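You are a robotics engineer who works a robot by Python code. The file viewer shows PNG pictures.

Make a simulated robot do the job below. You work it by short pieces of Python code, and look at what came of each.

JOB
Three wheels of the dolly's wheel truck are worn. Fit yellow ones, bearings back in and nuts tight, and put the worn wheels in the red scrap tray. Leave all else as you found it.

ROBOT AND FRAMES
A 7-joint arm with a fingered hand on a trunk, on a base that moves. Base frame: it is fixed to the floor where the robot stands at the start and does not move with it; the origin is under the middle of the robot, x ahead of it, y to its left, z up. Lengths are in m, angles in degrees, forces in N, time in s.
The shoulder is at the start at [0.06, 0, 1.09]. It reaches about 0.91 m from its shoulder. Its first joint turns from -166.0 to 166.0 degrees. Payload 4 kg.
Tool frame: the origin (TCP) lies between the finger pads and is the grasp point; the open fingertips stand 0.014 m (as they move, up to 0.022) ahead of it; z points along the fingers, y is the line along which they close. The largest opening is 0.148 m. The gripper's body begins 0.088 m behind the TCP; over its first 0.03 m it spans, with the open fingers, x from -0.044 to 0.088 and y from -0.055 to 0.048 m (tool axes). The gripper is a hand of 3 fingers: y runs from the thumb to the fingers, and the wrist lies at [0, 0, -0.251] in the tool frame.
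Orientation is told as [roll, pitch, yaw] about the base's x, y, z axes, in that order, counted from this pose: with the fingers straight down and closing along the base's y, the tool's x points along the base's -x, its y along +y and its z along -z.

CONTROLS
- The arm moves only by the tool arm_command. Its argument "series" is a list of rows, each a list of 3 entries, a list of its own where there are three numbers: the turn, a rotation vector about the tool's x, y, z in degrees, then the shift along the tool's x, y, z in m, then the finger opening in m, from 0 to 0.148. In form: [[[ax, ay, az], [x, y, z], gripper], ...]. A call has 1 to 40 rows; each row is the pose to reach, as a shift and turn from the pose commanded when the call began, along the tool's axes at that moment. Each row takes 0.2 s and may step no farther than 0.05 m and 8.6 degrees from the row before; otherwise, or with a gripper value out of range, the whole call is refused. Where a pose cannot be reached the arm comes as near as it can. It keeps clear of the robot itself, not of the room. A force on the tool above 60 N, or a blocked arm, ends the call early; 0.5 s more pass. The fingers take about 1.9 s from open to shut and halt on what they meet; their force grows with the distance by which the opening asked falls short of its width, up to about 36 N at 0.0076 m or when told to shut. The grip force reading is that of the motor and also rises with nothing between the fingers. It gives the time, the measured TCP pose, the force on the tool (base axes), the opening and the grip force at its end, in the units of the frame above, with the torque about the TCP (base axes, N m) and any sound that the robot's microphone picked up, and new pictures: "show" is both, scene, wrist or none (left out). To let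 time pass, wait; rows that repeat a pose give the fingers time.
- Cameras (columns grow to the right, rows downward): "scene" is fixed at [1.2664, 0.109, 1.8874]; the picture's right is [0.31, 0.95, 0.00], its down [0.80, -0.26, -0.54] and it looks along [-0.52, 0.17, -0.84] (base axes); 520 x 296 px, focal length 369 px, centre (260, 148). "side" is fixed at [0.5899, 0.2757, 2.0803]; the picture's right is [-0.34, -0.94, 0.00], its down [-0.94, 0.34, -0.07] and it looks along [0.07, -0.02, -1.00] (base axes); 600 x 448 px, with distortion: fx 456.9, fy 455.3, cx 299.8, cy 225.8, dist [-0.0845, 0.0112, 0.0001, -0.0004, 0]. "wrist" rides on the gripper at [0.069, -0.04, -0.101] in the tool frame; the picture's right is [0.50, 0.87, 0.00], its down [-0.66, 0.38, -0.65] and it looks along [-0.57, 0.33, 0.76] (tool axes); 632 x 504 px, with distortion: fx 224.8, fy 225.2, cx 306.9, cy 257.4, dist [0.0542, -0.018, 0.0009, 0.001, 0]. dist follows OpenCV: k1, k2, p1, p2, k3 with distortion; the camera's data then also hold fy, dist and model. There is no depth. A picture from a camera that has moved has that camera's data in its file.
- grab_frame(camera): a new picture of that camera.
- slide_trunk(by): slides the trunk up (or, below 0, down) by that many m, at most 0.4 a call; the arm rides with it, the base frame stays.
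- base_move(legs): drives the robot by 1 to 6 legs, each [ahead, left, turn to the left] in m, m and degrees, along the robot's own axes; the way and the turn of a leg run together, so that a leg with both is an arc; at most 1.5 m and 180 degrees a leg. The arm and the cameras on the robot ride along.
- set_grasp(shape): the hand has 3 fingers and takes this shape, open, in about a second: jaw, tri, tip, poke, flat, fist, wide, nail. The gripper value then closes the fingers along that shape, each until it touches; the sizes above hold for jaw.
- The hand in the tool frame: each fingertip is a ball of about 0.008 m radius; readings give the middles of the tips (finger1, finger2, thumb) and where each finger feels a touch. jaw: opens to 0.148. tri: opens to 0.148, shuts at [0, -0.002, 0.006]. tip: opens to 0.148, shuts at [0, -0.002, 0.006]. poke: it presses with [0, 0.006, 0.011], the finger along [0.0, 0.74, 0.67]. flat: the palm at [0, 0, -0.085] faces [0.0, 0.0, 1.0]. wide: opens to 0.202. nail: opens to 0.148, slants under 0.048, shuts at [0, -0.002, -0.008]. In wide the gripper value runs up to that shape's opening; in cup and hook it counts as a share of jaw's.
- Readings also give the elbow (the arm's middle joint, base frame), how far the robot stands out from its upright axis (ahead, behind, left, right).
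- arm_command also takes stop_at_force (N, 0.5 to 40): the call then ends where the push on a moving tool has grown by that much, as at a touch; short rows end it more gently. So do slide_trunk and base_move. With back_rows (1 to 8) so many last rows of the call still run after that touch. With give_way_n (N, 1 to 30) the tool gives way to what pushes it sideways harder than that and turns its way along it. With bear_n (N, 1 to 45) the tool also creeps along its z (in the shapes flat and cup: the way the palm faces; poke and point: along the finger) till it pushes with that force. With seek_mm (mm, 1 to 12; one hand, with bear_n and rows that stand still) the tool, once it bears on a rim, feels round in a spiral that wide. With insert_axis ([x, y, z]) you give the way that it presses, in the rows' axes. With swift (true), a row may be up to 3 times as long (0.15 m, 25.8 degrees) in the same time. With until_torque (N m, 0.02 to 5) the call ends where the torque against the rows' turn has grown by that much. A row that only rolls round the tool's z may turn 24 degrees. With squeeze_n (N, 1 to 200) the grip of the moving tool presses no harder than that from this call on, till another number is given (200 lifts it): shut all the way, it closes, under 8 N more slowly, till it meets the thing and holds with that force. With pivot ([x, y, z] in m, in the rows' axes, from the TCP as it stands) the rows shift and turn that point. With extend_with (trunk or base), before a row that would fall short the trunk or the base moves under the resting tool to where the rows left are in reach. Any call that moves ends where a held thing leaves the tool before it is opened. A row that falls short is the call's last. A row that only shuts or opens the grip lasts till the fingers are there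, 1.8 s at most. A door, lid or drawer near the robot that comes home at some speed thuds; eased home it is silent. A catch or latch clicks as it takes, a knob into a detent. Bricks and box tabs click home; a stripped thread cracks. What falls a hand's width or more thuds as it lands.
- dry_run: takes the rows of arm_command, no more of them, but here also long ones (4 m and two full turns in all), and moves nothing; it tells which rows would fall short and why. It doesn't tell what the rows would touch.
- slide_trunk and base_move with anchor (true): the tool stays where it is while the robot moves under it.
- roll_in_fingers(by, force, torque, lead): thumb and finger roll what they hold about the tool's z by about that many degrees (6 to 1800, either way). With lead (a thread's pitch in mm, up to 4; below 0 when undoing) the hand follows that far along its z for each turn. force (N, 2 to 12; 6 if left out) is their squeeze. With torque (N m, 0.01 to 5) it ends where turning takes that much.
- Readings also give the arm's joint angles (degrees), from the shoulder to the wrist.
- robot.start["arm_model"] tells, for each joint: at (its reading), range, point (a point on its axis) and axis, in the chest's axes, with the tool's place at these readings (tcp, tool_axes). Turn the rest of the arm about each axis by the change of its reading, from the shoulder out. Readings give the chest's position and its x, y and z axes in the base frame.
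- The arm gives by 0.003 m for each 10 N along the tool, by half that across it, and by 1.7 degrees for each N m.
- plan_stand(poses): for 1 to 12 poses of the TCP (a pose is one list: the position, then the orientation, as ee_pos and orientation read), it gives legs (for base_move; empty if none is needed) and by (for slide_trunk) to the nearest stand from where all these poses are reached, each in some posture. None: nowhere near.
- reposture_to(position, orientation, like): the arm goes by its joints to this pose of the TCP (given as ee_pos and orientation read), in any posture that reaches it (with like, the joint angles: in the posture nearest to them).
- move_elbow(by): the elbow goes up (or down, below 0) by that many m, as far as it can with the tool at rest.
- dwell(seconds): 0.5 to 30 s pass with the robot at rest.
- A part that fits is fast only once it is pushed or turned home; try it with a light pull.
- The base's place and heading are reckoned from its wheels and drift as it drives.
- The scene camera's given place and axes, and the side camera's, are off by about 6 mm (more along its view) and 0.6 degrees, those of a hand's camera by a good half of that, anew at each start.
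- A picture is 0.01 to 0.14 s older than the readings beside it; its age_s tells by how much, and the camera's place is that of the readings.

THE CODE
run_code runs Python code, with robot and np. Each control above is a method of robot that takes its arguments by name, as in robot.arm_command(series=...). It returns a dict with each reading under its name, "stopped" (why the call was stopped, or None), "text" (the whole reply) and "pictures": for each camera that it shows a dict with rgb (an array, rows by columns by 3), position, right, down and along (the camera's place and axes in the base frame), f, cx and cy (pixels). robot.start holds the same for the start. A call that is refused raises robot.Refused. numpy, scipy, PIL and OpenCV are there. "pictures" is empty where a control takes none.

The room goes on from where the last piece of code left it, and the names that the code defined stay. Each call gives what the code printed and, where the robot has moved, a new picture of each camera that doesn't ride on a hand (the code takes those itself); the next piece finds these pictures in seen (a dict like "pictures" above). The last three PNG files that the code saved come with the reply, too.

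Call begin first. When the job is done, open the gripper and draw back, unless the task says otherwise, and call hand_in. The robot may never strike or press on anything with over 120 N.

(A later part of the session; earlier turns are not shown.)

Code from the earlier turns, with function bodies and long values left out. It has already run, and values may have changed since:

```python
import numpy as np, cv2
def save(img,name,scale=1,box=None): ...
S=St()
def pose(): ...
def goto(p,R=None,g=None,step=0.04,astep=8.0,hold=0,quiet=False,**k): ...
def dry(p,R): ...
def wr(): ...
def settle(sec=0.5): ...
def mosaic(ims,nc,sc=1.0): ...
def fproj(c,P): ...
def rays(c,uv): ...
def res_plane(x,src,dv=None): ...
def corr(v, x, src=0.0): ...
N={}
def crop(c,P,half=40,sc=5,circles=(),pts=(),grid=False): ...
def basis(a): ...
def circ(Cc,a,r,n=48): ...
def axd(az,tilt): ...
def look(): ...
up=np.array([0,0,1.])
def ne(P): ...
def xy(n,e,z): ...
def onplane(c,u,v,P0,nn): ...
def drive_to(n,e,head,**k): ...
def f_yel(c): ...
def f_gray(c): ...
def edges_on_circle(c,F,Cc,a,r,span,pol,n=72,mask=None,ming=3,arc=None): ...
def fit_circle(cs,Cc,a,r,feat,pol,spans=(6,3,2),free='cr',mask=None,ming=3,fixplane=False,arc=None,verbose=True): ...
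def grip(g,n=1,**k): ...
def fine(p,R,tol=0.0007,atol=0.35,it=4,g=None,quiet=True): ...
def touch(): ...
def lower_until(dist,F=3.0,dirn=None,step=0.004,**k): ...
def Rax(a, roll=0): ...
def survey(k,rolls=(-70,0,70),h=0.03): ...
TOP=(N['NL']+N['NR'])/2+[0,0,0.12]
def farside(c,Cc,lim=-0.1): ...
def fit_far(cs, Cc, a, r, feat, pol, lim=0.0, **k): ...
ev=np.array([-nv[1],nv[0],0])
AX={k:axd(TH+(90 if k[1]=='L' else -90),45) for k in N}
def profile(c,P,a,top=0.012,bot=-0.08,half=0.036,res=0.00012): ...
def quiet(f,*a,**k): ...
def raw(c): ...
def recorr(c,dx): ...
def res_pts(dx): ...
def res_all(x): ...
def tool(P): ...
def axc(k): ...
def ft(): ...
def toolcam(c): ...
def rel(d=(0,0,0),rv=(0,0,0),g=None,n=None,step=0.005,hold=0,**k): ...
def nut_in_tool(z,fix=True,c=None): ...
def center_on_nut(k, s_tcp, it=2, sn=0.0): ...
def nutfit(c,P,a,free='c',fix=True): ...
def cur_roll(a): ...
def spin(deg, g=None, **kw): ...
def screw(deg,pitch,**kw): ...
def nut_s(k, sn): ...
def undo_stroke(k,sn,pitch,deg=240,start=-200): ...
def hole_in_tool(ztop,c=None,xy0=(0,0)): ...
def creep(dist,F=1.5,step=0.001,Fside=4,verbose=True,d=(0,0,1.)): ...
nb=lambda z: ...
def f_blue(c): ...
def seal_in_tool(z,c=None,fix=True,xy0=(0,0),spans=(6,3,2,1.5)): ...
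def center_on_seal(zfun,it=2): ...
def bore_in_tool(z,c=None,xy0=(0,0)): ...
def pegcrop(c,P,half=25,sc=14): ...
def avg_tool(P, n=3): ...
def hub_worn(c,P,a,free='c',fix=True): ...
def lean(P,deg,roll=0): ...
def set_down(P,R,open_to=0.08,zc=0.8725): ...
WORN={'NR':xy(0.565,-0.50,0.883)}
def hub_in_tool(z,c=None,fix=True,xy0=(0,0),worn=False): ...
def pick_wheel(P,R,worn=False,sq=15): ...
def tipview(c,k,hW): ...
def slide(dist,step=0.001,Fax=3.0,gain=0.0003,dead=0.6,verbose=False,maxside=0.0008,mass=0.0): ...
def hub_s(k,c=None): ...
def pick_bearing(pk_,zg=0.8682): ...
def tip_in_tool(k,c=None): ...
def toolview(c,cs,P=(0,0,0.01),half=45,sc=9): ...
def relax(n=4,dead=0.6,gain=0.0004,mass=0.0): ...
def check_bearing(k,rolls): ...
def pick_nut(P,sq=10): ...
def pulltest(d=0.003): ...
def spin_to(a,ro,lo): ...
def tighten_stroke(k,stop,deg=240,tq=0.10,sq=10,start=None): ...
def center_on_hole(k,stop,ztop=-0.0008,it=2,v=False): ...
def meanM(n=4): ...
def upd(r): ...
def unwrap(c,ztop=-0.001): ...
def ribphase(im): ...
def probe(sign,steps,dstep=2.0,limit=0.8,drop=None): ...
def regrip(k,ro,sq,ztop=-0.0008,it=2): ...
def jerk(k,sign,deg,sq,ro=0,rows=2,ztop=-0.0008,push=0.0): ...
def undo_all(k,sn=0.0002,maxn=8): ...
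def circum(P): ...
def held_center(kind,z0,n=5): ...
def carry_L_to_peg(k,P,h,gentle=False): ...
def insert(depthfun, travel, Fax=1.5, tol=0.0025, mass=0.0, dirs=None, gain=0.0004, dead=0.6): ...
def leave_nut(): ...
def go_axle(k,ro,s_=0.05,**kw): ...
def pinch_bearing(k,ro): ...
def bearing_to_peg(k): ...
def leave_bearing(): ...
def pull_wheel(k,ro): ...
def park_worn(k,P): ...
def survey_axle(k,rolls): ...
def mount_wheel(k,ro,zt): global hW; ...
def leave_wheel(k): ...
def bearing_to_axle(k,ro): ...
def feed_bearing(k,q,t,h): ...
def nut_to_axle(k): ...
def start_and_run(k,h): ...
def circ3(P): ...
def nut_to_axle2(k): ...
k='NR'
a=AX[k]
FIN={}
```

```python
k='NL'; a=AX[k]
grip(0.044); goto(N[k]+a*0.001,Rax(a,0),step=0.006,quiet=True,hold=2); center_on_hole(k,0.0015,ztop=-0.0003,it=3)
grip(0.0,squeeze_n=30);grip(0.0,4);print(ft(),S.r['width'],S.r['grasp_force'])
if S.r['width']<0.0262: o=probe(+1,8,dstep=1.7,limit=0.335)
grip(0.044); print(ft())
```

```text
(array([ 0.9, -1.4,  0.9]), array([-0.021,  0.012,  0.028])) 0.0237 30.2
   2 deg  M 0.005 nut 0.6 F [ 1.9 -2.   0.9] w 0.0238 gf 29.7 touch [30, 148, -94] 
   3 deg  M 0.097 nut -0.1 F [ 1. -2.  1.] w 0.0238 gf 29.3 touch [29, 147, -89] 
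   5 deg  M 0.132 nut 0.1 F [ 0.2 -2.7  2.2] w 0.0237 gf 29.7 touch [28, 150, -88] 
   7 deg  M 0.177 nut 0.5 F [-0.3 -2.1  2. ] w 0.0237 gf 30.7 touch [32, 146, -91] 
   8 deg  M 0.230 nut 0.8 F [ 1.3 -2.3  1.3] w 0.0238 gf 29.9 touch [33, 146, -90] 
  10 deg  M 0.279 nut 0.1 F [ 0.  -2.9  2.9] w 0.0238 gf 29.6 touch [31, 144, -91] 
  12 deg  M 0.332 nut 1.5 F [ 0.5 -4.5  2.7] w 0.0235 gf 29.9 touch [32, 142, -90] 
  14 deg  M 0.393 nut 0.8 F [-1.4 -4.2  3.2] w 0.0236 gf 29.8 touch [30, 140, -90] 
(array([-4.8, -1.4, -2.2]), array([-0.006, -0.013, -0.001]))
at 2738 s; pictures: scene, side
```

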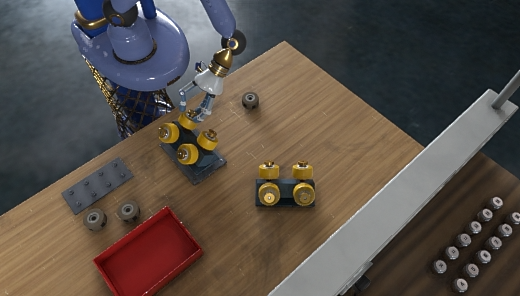

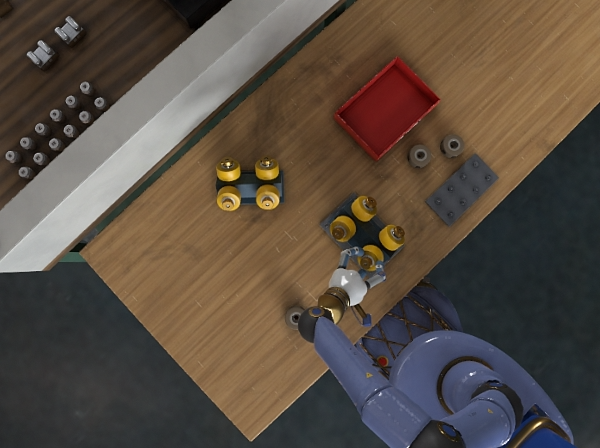

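```python
grip(0.05); print(ft(),touch()); rel([0,0,-0.02],step=0.005); goto(N[k]+a*0.08,Rax(a,0),quiet=True)
P=WORN['FL']; goto(P+[0,0,0.16],Rax(up,20),quiet=True); print(S.r['joint angles'],S.r['elbow'])
zt,c=pick_wheel(P,Rax(up,20),worn=True)
goto(pose()[0]+[0,0,0.13],Rax(up,0),quiet=True)
print(S.r['text'][-600:])
save(c['rgb'],'a.png')
```

```text
(array([ 0.2, -0.2,  0.1]), array([ 0.032, -0.015, -0.024])) {'fingertips': [[0.0285, 0.0161, 0.0056], [-0.029, 0.0172, 0.0065], [0.0001, -0.0327, 0.0067]]}
[-31.7, 21.7, -11.4, 94.8, 4.3, 63.8, -58.6] [0.2097, 0.1029, 1.4018]
hub [ 1.1  1.5 19. ] [ 0.6  1.5 19. ]
hub [0.4 0.5 5.8] [ 0.7 -1.1  5.8]
(array([ 0. , -0.2, -0.1]), array([0.008, 0.012, 0.01 ])) 0.0548 {'fingertips': [[0.0309, 0.0169, 0.0046], [-0.0311, 0.0172, 0.0046], [-0.0001, -0.0334, 0.005]], 'touch': [[0.0259, 0.0152, 0.0054], [-0.0259, 0.0151, 0.0053], [-0.0002, -0.0286, 0.0053]]} -0.010099237106492137
in hand [-0.0005  0.0013 -0.0101] [ 0.0004  0.0007 -0.0114] (array([0.1, 0.1, 1.2]), array([ 0.002, -0.01 , -0.01 ]))
e: tri
fingertips: [[0.0309, 0.0169, 0.0046], [-0.0311, 0.0172, 0.0046], [-0.0001, -0.0334, 0.005]]
touch: [[0.0255, 0.0153, 0.0051], [-0.0261, 0.0146, 0.005], [-0.0001, -0.0281, 0.0044]]
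joint angles: [-35.6, 19.7, -16.6, 86.7, 5.3, 74.7, -39.2]
elbow: [0.2013, 0.0957, 1.406]
joints allow a turn about the tool's z of: [250.0, -140.0]
trunk travel left (down, up): [-0.536, 0.054]
robot x, y, heading: [0.061, -0.0458, 24.2]
stands out: [0.562, 0.351, 0.338, 0.294]
chest position: [0.0609, -0.0481, 1.1003]
chest axes: [[0.9134, 0.4072, -0.0003], [-0.4072, 0.9134, -0.0003], [0.0002, 0.0004, 1.0]]
at 2758 s; pictures: scene, side, a.png
```

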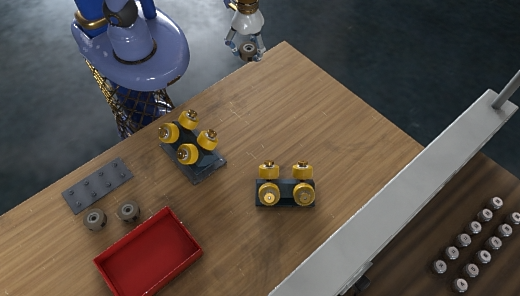

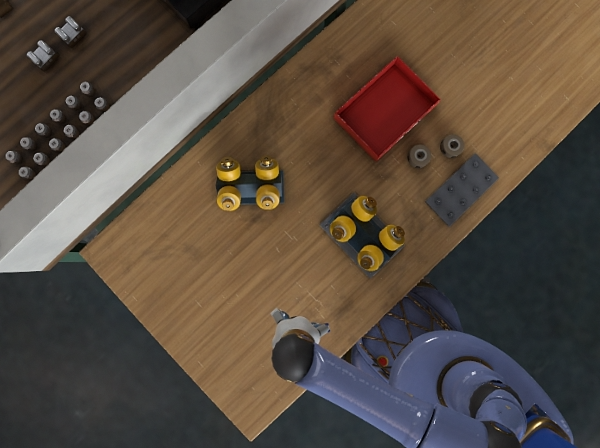

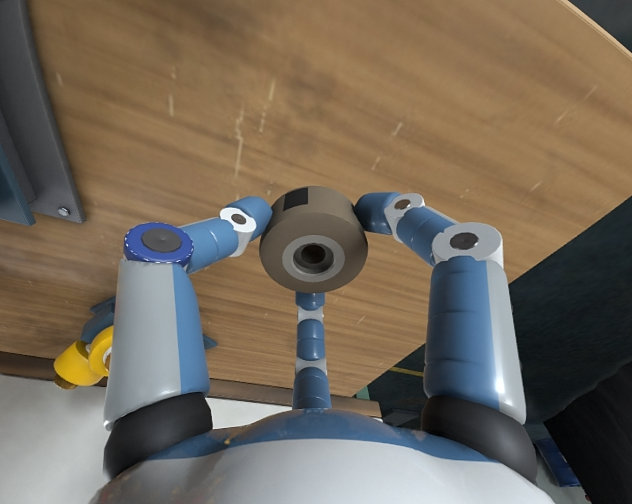

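```python
goto(xy(0.52,-0.03,1.12),Rax(up,0),quiet=True)
r=drive_to(0.035,-0.42,None,stop_at_force=15); print(pose()[0],ne(pose()[0]),S.r['width'])
```

```text
None [0.1883, -0.379, 24.2] [ 0.0345 -0.4218  0.    ] [0.555, 0.348, 0.337, 0.326]
[ 0.6215 -0.1681  1.12  ] [ 0.515  -0.3864  1.12  ] 0.0533
at 2767 s; pictures: scene, side
```

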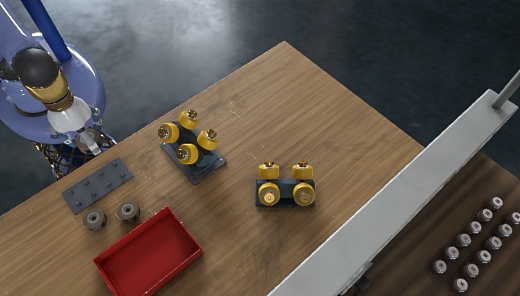

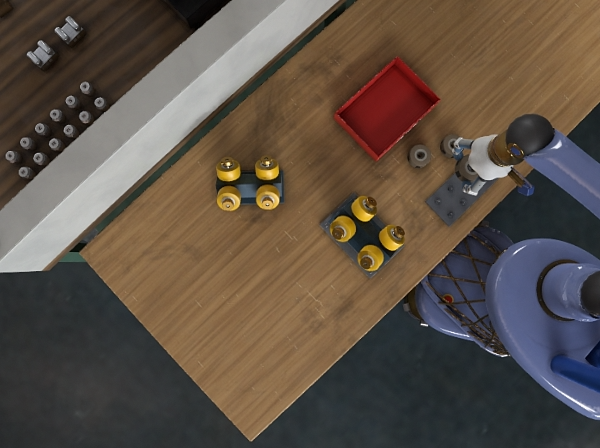

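```python
goto(xy(0.70,-0.437,1.0),Rax(up,-30),quiet=True); c=look(); print(S.r['joint angles'])
im=np.asarray(c['rgb'],np.uint8).copy()
for n_,e_ in [(0.678,-0.317),(0.678,-0.557),(0.845,-0.317),(0.845,-0.557)]:
    u,v=fproj(c,xy(n_,e_,0.894))[0][0]; cv2.drawMarker(im,(int(u),int(v)),(0,255,0),cv2.MARKER_CROSS,11,1)
for kk in ('NR','NL'):
    u,v=fproj(c,np.r_[WORN[kk][:2],0.883])[0][0]; cv2.drawMarker(im,(int(u),int(v)),(0,255,0),cv2.MARKER_CROSS,11,1)
save(cv2.resize(im,None,fx=2,fy=2,interpolation=cv2.INTER_CUBIC),'a.png')
for n_,e_ in [(0.785,-0.495),(0.785,-0.385),(0.735,-0.44),(0.76,-0.44)]:
    for z in (0.875,0.97): print(n_,e_,z,dry(xy(n_,e_,z),Rax(up,-30))[:260])
```

```text
[-6.7, 51.5, -23.0, 53.4, 18.0, 77.9, -39.8]
0.785 -0.495 0.875 would fall short: row 3, 4 (row 3: the arm is stretched; short by 0.021 m and 0.0 degrees; no clear posture reaches the last pose from here; it does with the base 0.1 m ahead and 0.0 to the left; it does with the tool turned by [24.0, -19.0, 0.0] degrees about
0.785 -0.495 0.97 would fall short: row 3, 4 (row 3: the arm is stretched; short by 0.026 m and 0.0 degrees; no clear posture reaches the last pose from here; it does with the base 0.1 m ahead and 0.0 to the left; it does with the tool turned by [24.0, -19.0, 0.0] degrees about
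0.785 -0.385 0.875 would fall short: row 3, 4 (row 3: the arm is stretched; short by 0.019 m and 0.0 degrees; no clear posture reaches the last pose from here; it does with the base 0.1 m ahead and 0.0 to the left; it does with the tool turned by [24.0, -19.0, 0.0] degrees about
0.785 -0.385 0.97 would fall short: row 3, 4 (row 3: the arm is stretched; short by 0.025 m and 0.0 degrees; no clear posture reaches the last pose from here; it does with the base 0.1 m ahead and 0.0 to the left; it does with the tool turned by [24.0, -19.0, 0.0] degrees about
0.735 -0.44 0.875 every row is in reach
fingertips at the last pose, as now bent (base frame): [[0.833, -0.102, 0.87], [0.88, -0.141, 0.87], [0.825, -0.161, 0.869]]
0.735 -0.44 0.97 every row is in reach
fingertips at the last pose, as now bent (base frame): [[0.833, -0.103, 0.965], [0.881, -0.141, 0.965], [0.825, -0.161, 0.964]]
0.76 -0.44 0.875 every row is in reach
fingertips at the last pose, as now bent (base frame): [[0.856, -0.093, 0.87], [0.904, -0.132, 0.87], [0.848, -0.152, 0.869]]
0.76 -0.44 0.97 would fall short: row 4 (row 4: the arm is stretched; short by 0.016 m and 0.0 degrees; no clear posture reaches the last pose from here; it does with the base 0.1 m ahead and 0.0 to the left; it does with the tool turned by [2.0, -15.0, 0.0] degrees about the
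at 2769 s; pictures: scene, side, a.png
```

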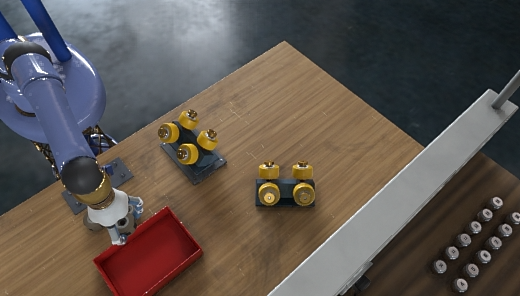

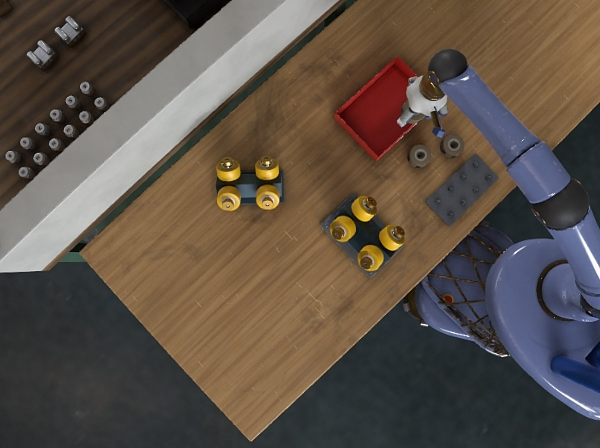

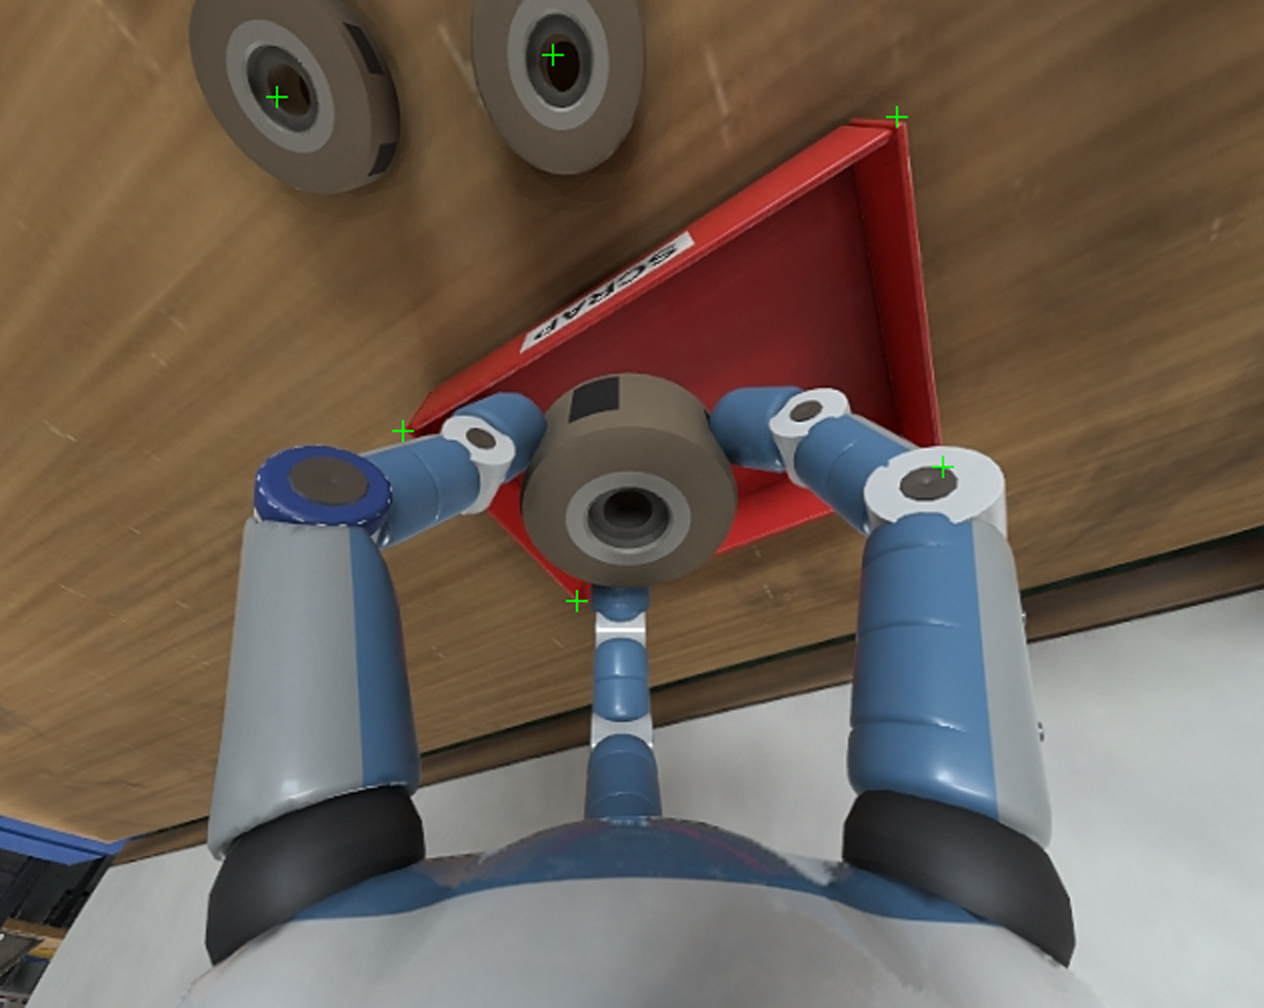

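```python
ch=np.array(S.r['chest position']); SH=ch+0.06*np.array(S.r['chest axes'][0]); print(SH,ne(SH))
import re,ast
def chk(n_,e_,deg,ro):
    for z in (0.877,0.93):
        P=xy(n_,e_,z); R=Rax(up,ro)
        from scipy.spatial.transform import Rotation as Ro
        R=Ro.from_rotvec(-np.radians(deg)*ev).as_matrix()@R
        t=dry(P,R); m=re.search(r'base frame\): (\[\[.*\]\])',t)
        print(n_,e_,z,t[:90].split('\n')[0],'toolz',np.round(ne(R[:,2]),2), np.round([ne(p) for p in ast.literal_eval(m.group(1))],3).tolist() if m else '')
    return R
RA=chk(0.778,-0.492,8,-45); RB=chk(0.778,-0.382,8,-75); RC=chk(0.728,-0.437,0,0)
```

```text
[ 0.2427 -0.3568  1.1001] [ 0.0932 -0.4213  1.1001]
0.778 -0.492 0.877 every row is in reach toolz [ 0.14  0.   -0.99] [[0.789, -0.457, 0.873], [0.804, -0.517, 0.875], [0.748, -0.5, 0.867]]
0.778 -0.492 0.93 every row is in reach toolz [ 0.14  0.   -0.99] [[0.789, -0.458, 0.926], [0.804, -0.517, 0.928], [0.748, -0.5, 0.92]]
0.778 -0.382 0.877 every row is in reach toolz [ 0.14  0.   -0.99] [[0.804, -0.356, 0.876], [0.787, -0.415, 0.873], [0.747, -0.372, 0.867]]
0.778 -0.382 0.93 every row is in reach toolz [ 0.14  0.   -0.99] [[0.804, -0.356, 0.929], [0.787, -0.415, 0.926], [0.747, -0.372, 0.92]]
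0.728 -0.437 0.877 every row is in reach toolz [ 0.  0. -1.] [[0.711, -0.405, 0.872], [0.763, -0.437, 0.872], [0.711, -0.465, 0.871]]
0.728 -0.437 0.93 every row is in reach toolz [ 0.  0. -1.] [[0.711, -0.405, 0.925], [0.763, -0.437, 0.925], [0.711, -0.465, 0.924]]
at 2769 s; pictures: scene, side
```

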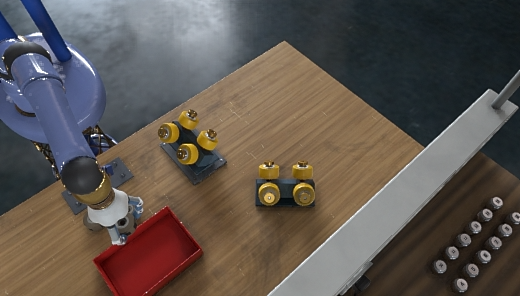

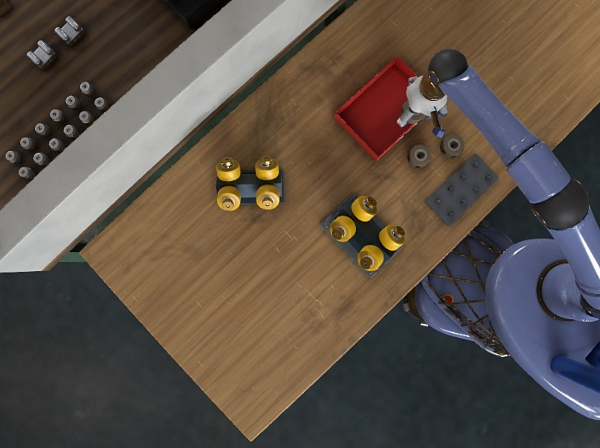

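```python
def into_tray(n_,e_,R,z0):
    P=xy(n_,e_,z0); zt_=R[:,2]
    goto(P-zt_*0.075,R,quiet=True); print(S.r['joint angles'])
    r=goto(P,R,step=0.01,quiet=True,stop_at_force=3); assert not r['stopped']; settle()
    hit,d=creep(0.016,0.6,Fside=3); c0=look(); print(ne(pose()[0]))
    assert hit
    grip(0.072); grip(0.072,2); print(ft(),touch())
    r=rel([0,0,-0.075],step=0.01,stop_at_force=3); print(r['stopped']); return c0,look()
c0,c1=into_tray(0.778,-0.492,RA,0.888); save(mosaic([c0['rgb'],c1['rgb']],2),'a.png')
```

```text
[1.9, 64.4, -23.0, 34.7, 23.0, 75.7, -28.1]
creep 9 steps, hit True [(0.883, -0.4, -0.1, 1.3), (0.8816, -0.1, -0.1, 0.8), (0.8815, 0.2, 0.0, 1.0), (0.8811, -0.3, 0.0, 0.8), (0.8793, -0.0, -0.1, 0.4), (0.8791, -0.0, 0.1, -1.4)]
[ 0.7804 -0.4927  0.879 ]
(array([-0.5,  0.2,  0.1]), array([ 0.005, -0.004, -0.031])) {'fingertips': [[0.0376, 0.0212, 0.006], [-0.0382, 0.0218, 0.0068], [-0.0006, -0.043, 0.0054]]}
None
at 2789 s; pictures: scene, side, a.png
```

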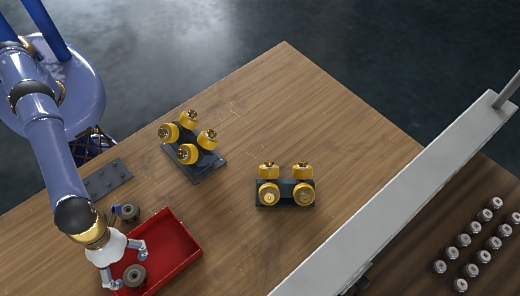

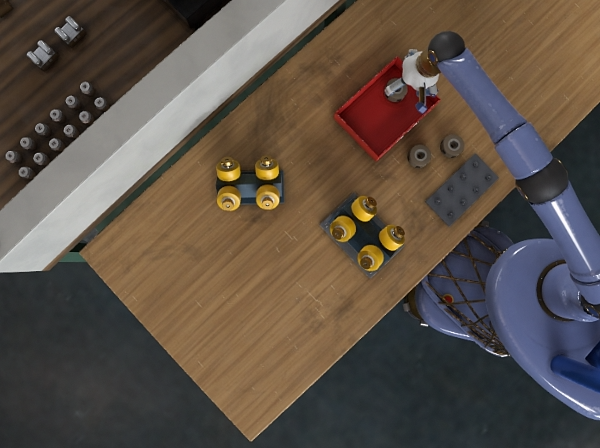

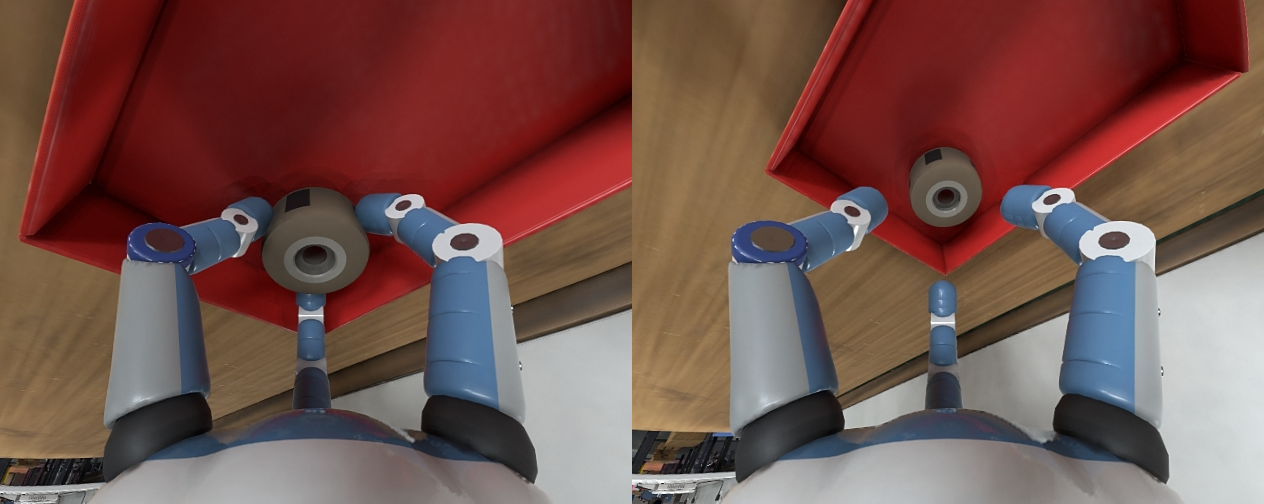

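```python
P=np.r_[WORN['NL'][:2],0.883]; R=Rax(up,-60)
goto(P+[0,0,0.11],R,quiet=True); zt,c=pick_wheel(P,R,worn=True)
c0,c1=into_tray(0.778,-0.382,RB,0.888); save(mosaic([c0['rgb'],c1['rgb']],2),'a.png')
```

```text
hub [ 1.5 -0.6 21.3] [ 0.5 -3.8 21.3]
hub [1.4 0.4 7.9] [ 0.8 -2.5  7.9]
(array([ 0.2, -0. ,  0.1]), array([0.063, 0.004, 0.01 ])) 0.055 {'fingertips': [[0.0297, 0.0173, 0.0045], [-0.0314, 0.0186, 0.0058], [0.0001, -0.034, 0.0053]], 'touch': [[0.0249, 0.0142, 0.0045], [-0.0275, 0.0149, 0.0062], [-0.001, -0.0289, 0.0057]]} -0.01020151968785636
in hand [-0.0009 -0.     -0.0102] [-0.0001 -0.0006 -0.0115] (array([-0. ,  0.1,  0.8]), array([ 0.026, -0.011,  0.02 ]))
[-10.1, 63.7, -29.1, 37.8, 27.0, 74.6, 9.6]
creep 9 steps, hit True [(0.8839, -0.0, 0.1, 1.4), (0.8824, 0.1, 0.3, 0.9), (0.8807, -0.1, 0.1, 1.1), (0.8812, 0.6, 0.3, 0.8), (0.8816, 0.1, -0.2, 0.9), (0.8807, 0.1, 0.6, -1.4)]
[ 0.7801 -0.3825  0.8807]
(array([-0. , -0.3,  0.2]), array([-0.021,  0.006,  0.01 ])) {'fingertips': [[0.0384, 0.0222, 0.0056], [-0.0375, 0.0218, 0.0064], [-0.0007, -0.0436, 0.0046]]}
None
at 2822 s; pictures: scene, side, a.png
```

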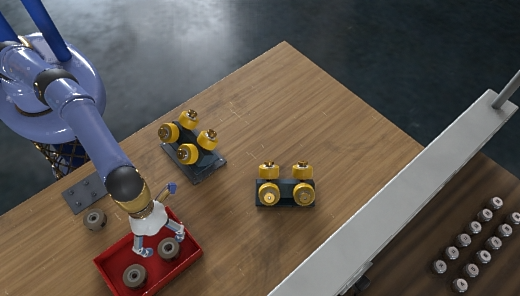

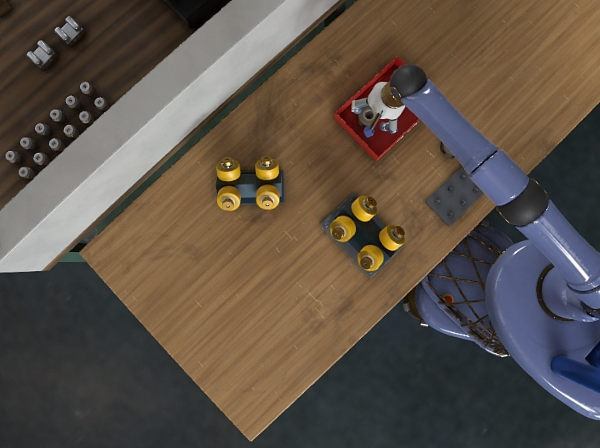

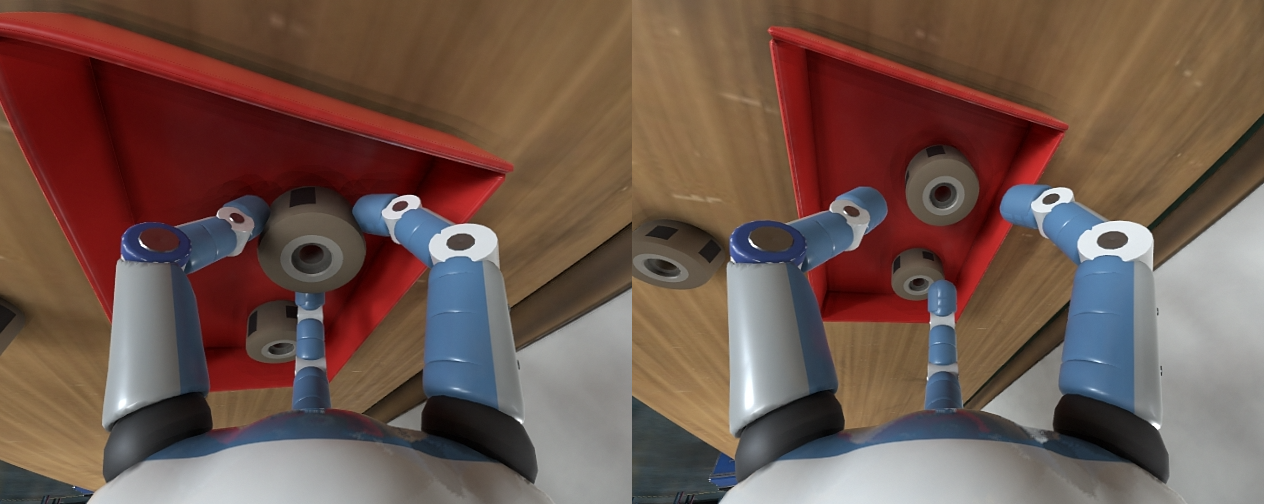

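```python
P=np.r_[WORN['NR'][:2],0.883]; R=Rax(up,0)
goto(P+[0,0,0.11],R,quiet=True); zt,c=pick_wheel(P,R,worn=True)
c0,c1=into_tray(0.732,-0.437,RC,0.885); save(mosaic([c0['rgb'],c1['rgb']],2),'a.png')
```

```text
hub [ 2.2  2.1 19.6] [ 0.3  0.3 19.6]
hub [-1.4 -0.4  6.6] [-2.7 -3.6  6.6]
(array([ 0.2, -0.1, -0. ]), array([ 0.009, -0.011, -0.   ])) 0.0541 {'fingertips': [[0.0309, 0.0183, 0.0063], [-0.0301, 0.0177, 0.0047], [-0.0001, -0.0341, 0.006]], 'touch': [[0.0259, 0.0159, 0.0059], [-0.0254, 0.0148, 0.0048], [0.0007, -0.0277, 0.0042]]} -0.011498037238289736
in hand [ 0.0006  0.0007 -0.0115] [ 0.0013  0.0003 -0.0125] (array([-0.3,  0.3,  0.6]), array([-0.007,  0.021,  0.01 ]))
[-1.6, 62.2, -16.0, 37.2, 14.3, 82.1, -65.7]
creep 7 steps, hit True [(0.8796, -0.2, 0.0, 0.5), (0.8778, -0.1, -0.2, 1.2), (0.8774, -0.2, -0.0, 1.1), (0.8765, 0.3, 0.3, 0.8), (0.876, -0.0, -0.2, 0.8), (0.8751, -0.1, -0.1, -1.2)]
[ 0.7335 -0.4385  0.8751]
(array([-0.2,  0.1,  0.2]), array([-0.03 ,  0.004,  0.01 ])) {'fingertips': [[0.038, 0.0222, 0.0071], [-0.0385, 0.0222, 0.0059], [-0.0009, -0.0432, 0.0063]]}
None
at 2854 s; pictures: scene, side, a.png
```

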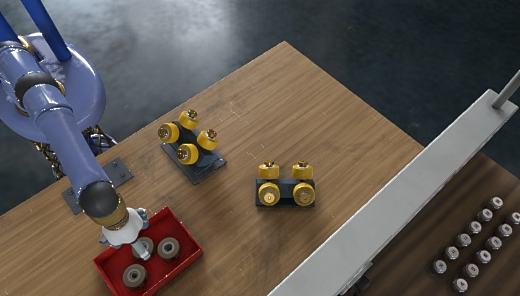

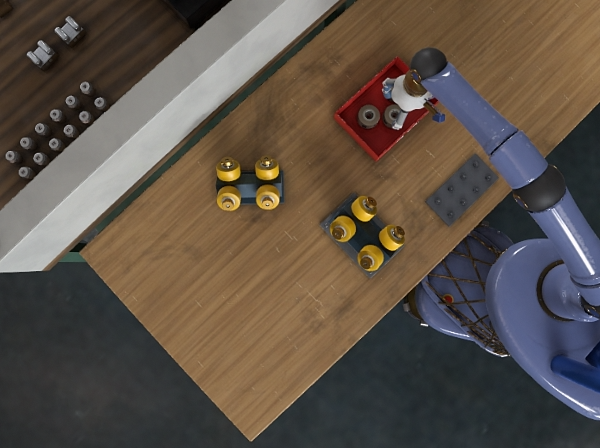

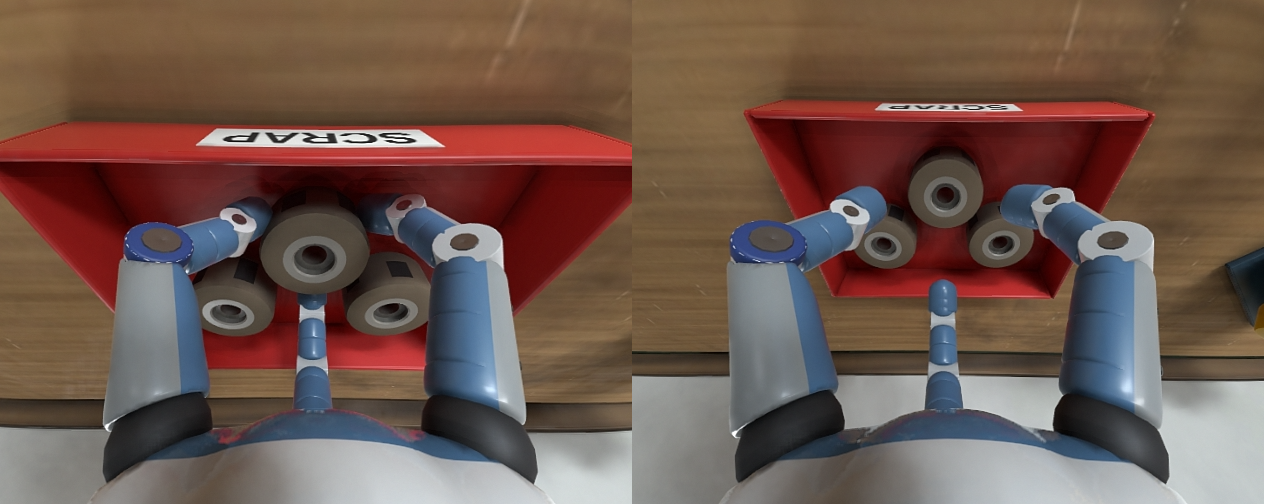

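```python
goto(xy(0.66,-0.45,1.05),Rax(up,0),quiet=True); goto(xy(0.45,-0.62,1.15),Rax(up,-20),quiet=True); grip(0.148); print(S.r['width'],S.r['joint angles'],S.r['contact_force'])
upd(robot.dwell(seconds=2))
def pic(r,cam): return np.asarray(r['pictures'][cam]['rgb'],np.uint8)
s1=pic(robot.grab_frame(camera='side'),'side'); c1=pic(robot.grab_frame(camera='scene'),'scene')
print(robot.start['pictures'].keys())
ims=[]
for cam,im1 in (('side',s1),('scene',c1)):
    if cam in robot.start['pictures']:
        im0=pic(robot.start,cam); save(cv2.resize(np.hstack([im0,im1]),None,fx=1.6,fy=1.6,interpolation=cv2.INTER_CUBIC),cam+'_cmp.png')
save(cv2.resize(s1[40:300,190:520],None,fx=4,fy=4,interpolation=cv2.INTER_CUBIC),'a.png')
```

```text
0.1471 [5.9, 9.6, -29.2, 92.6, 4.7, 79.4, -73.5] [-0.1, -1.0, -0.2]
dict_keys(['scene', 'wrist', 'side'])
at 2861 s; pictures: scene, side, side_cmp.png, scene_cmp.png, a.png
```

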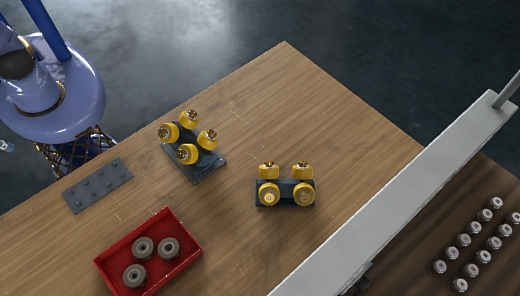

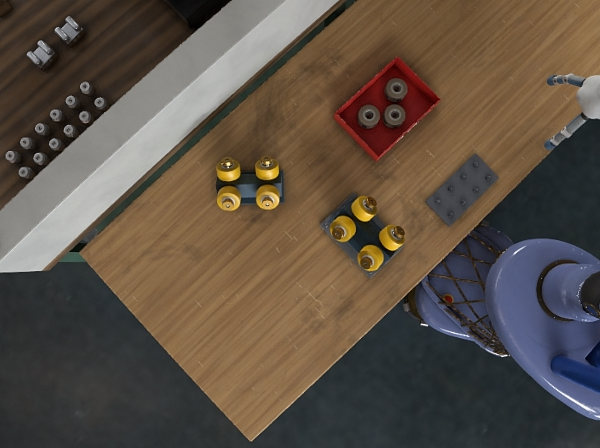

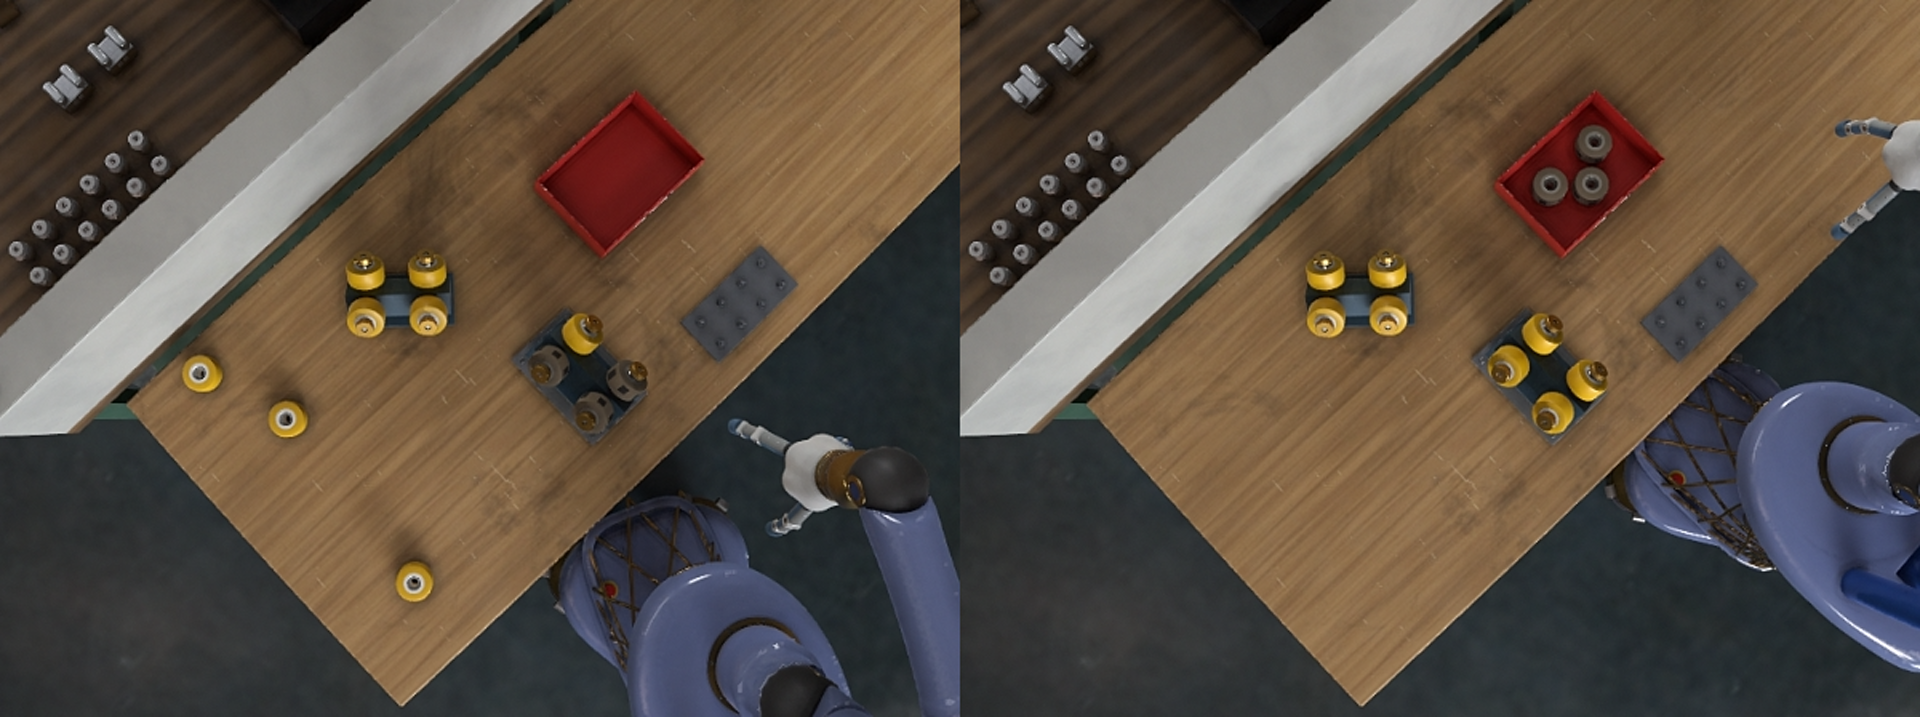

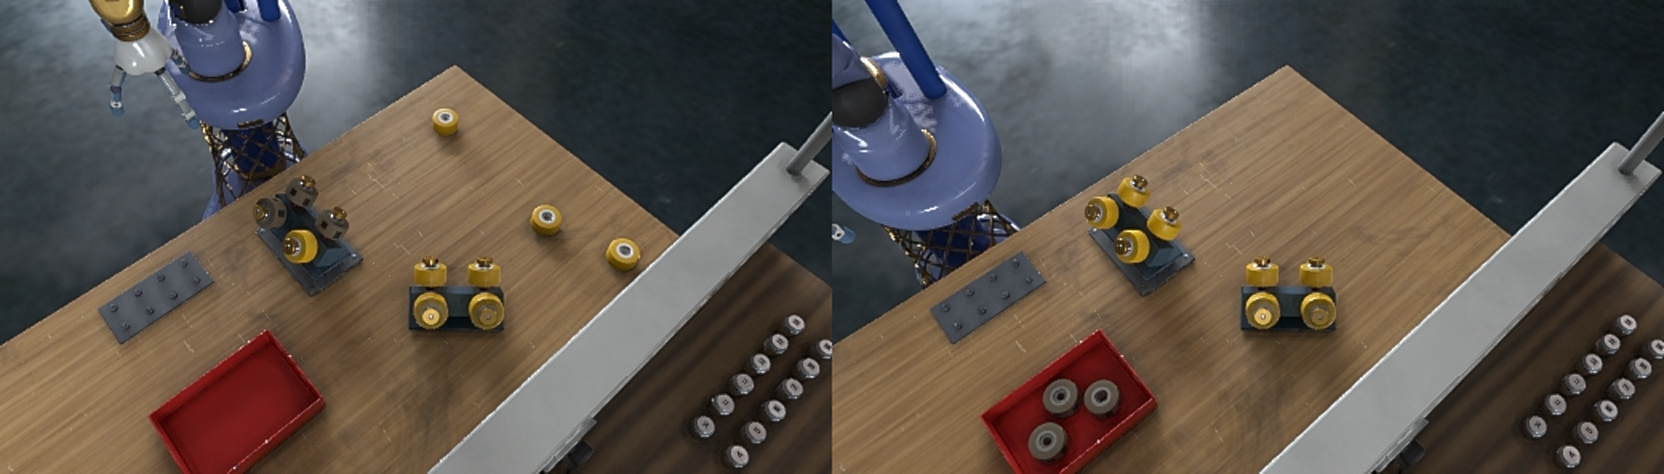

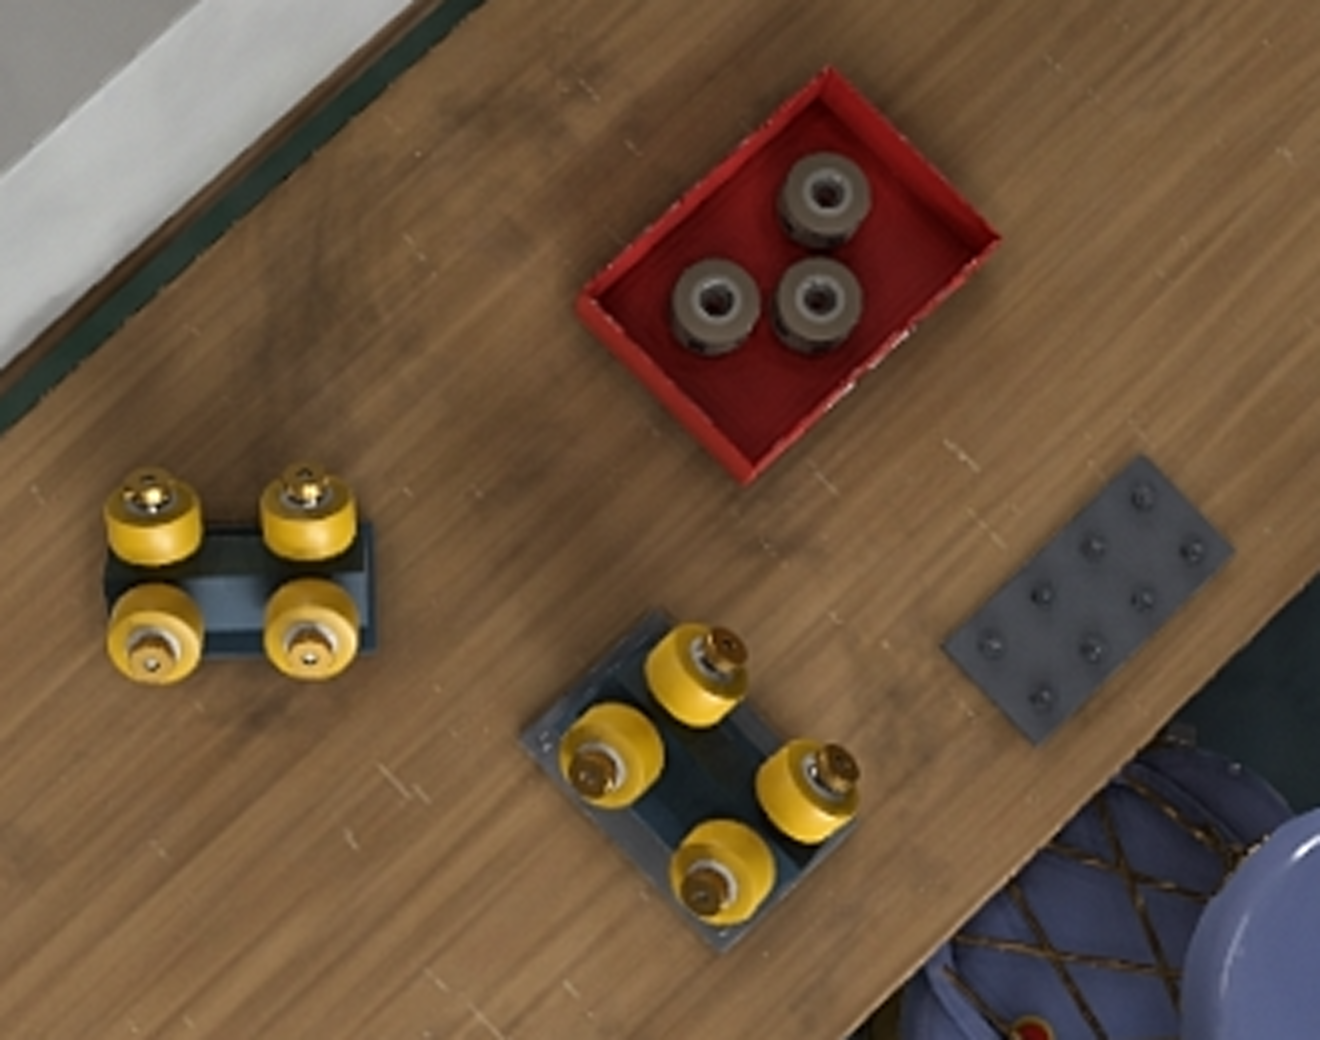

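Request:
hand_in()

```text
Handed in.
```

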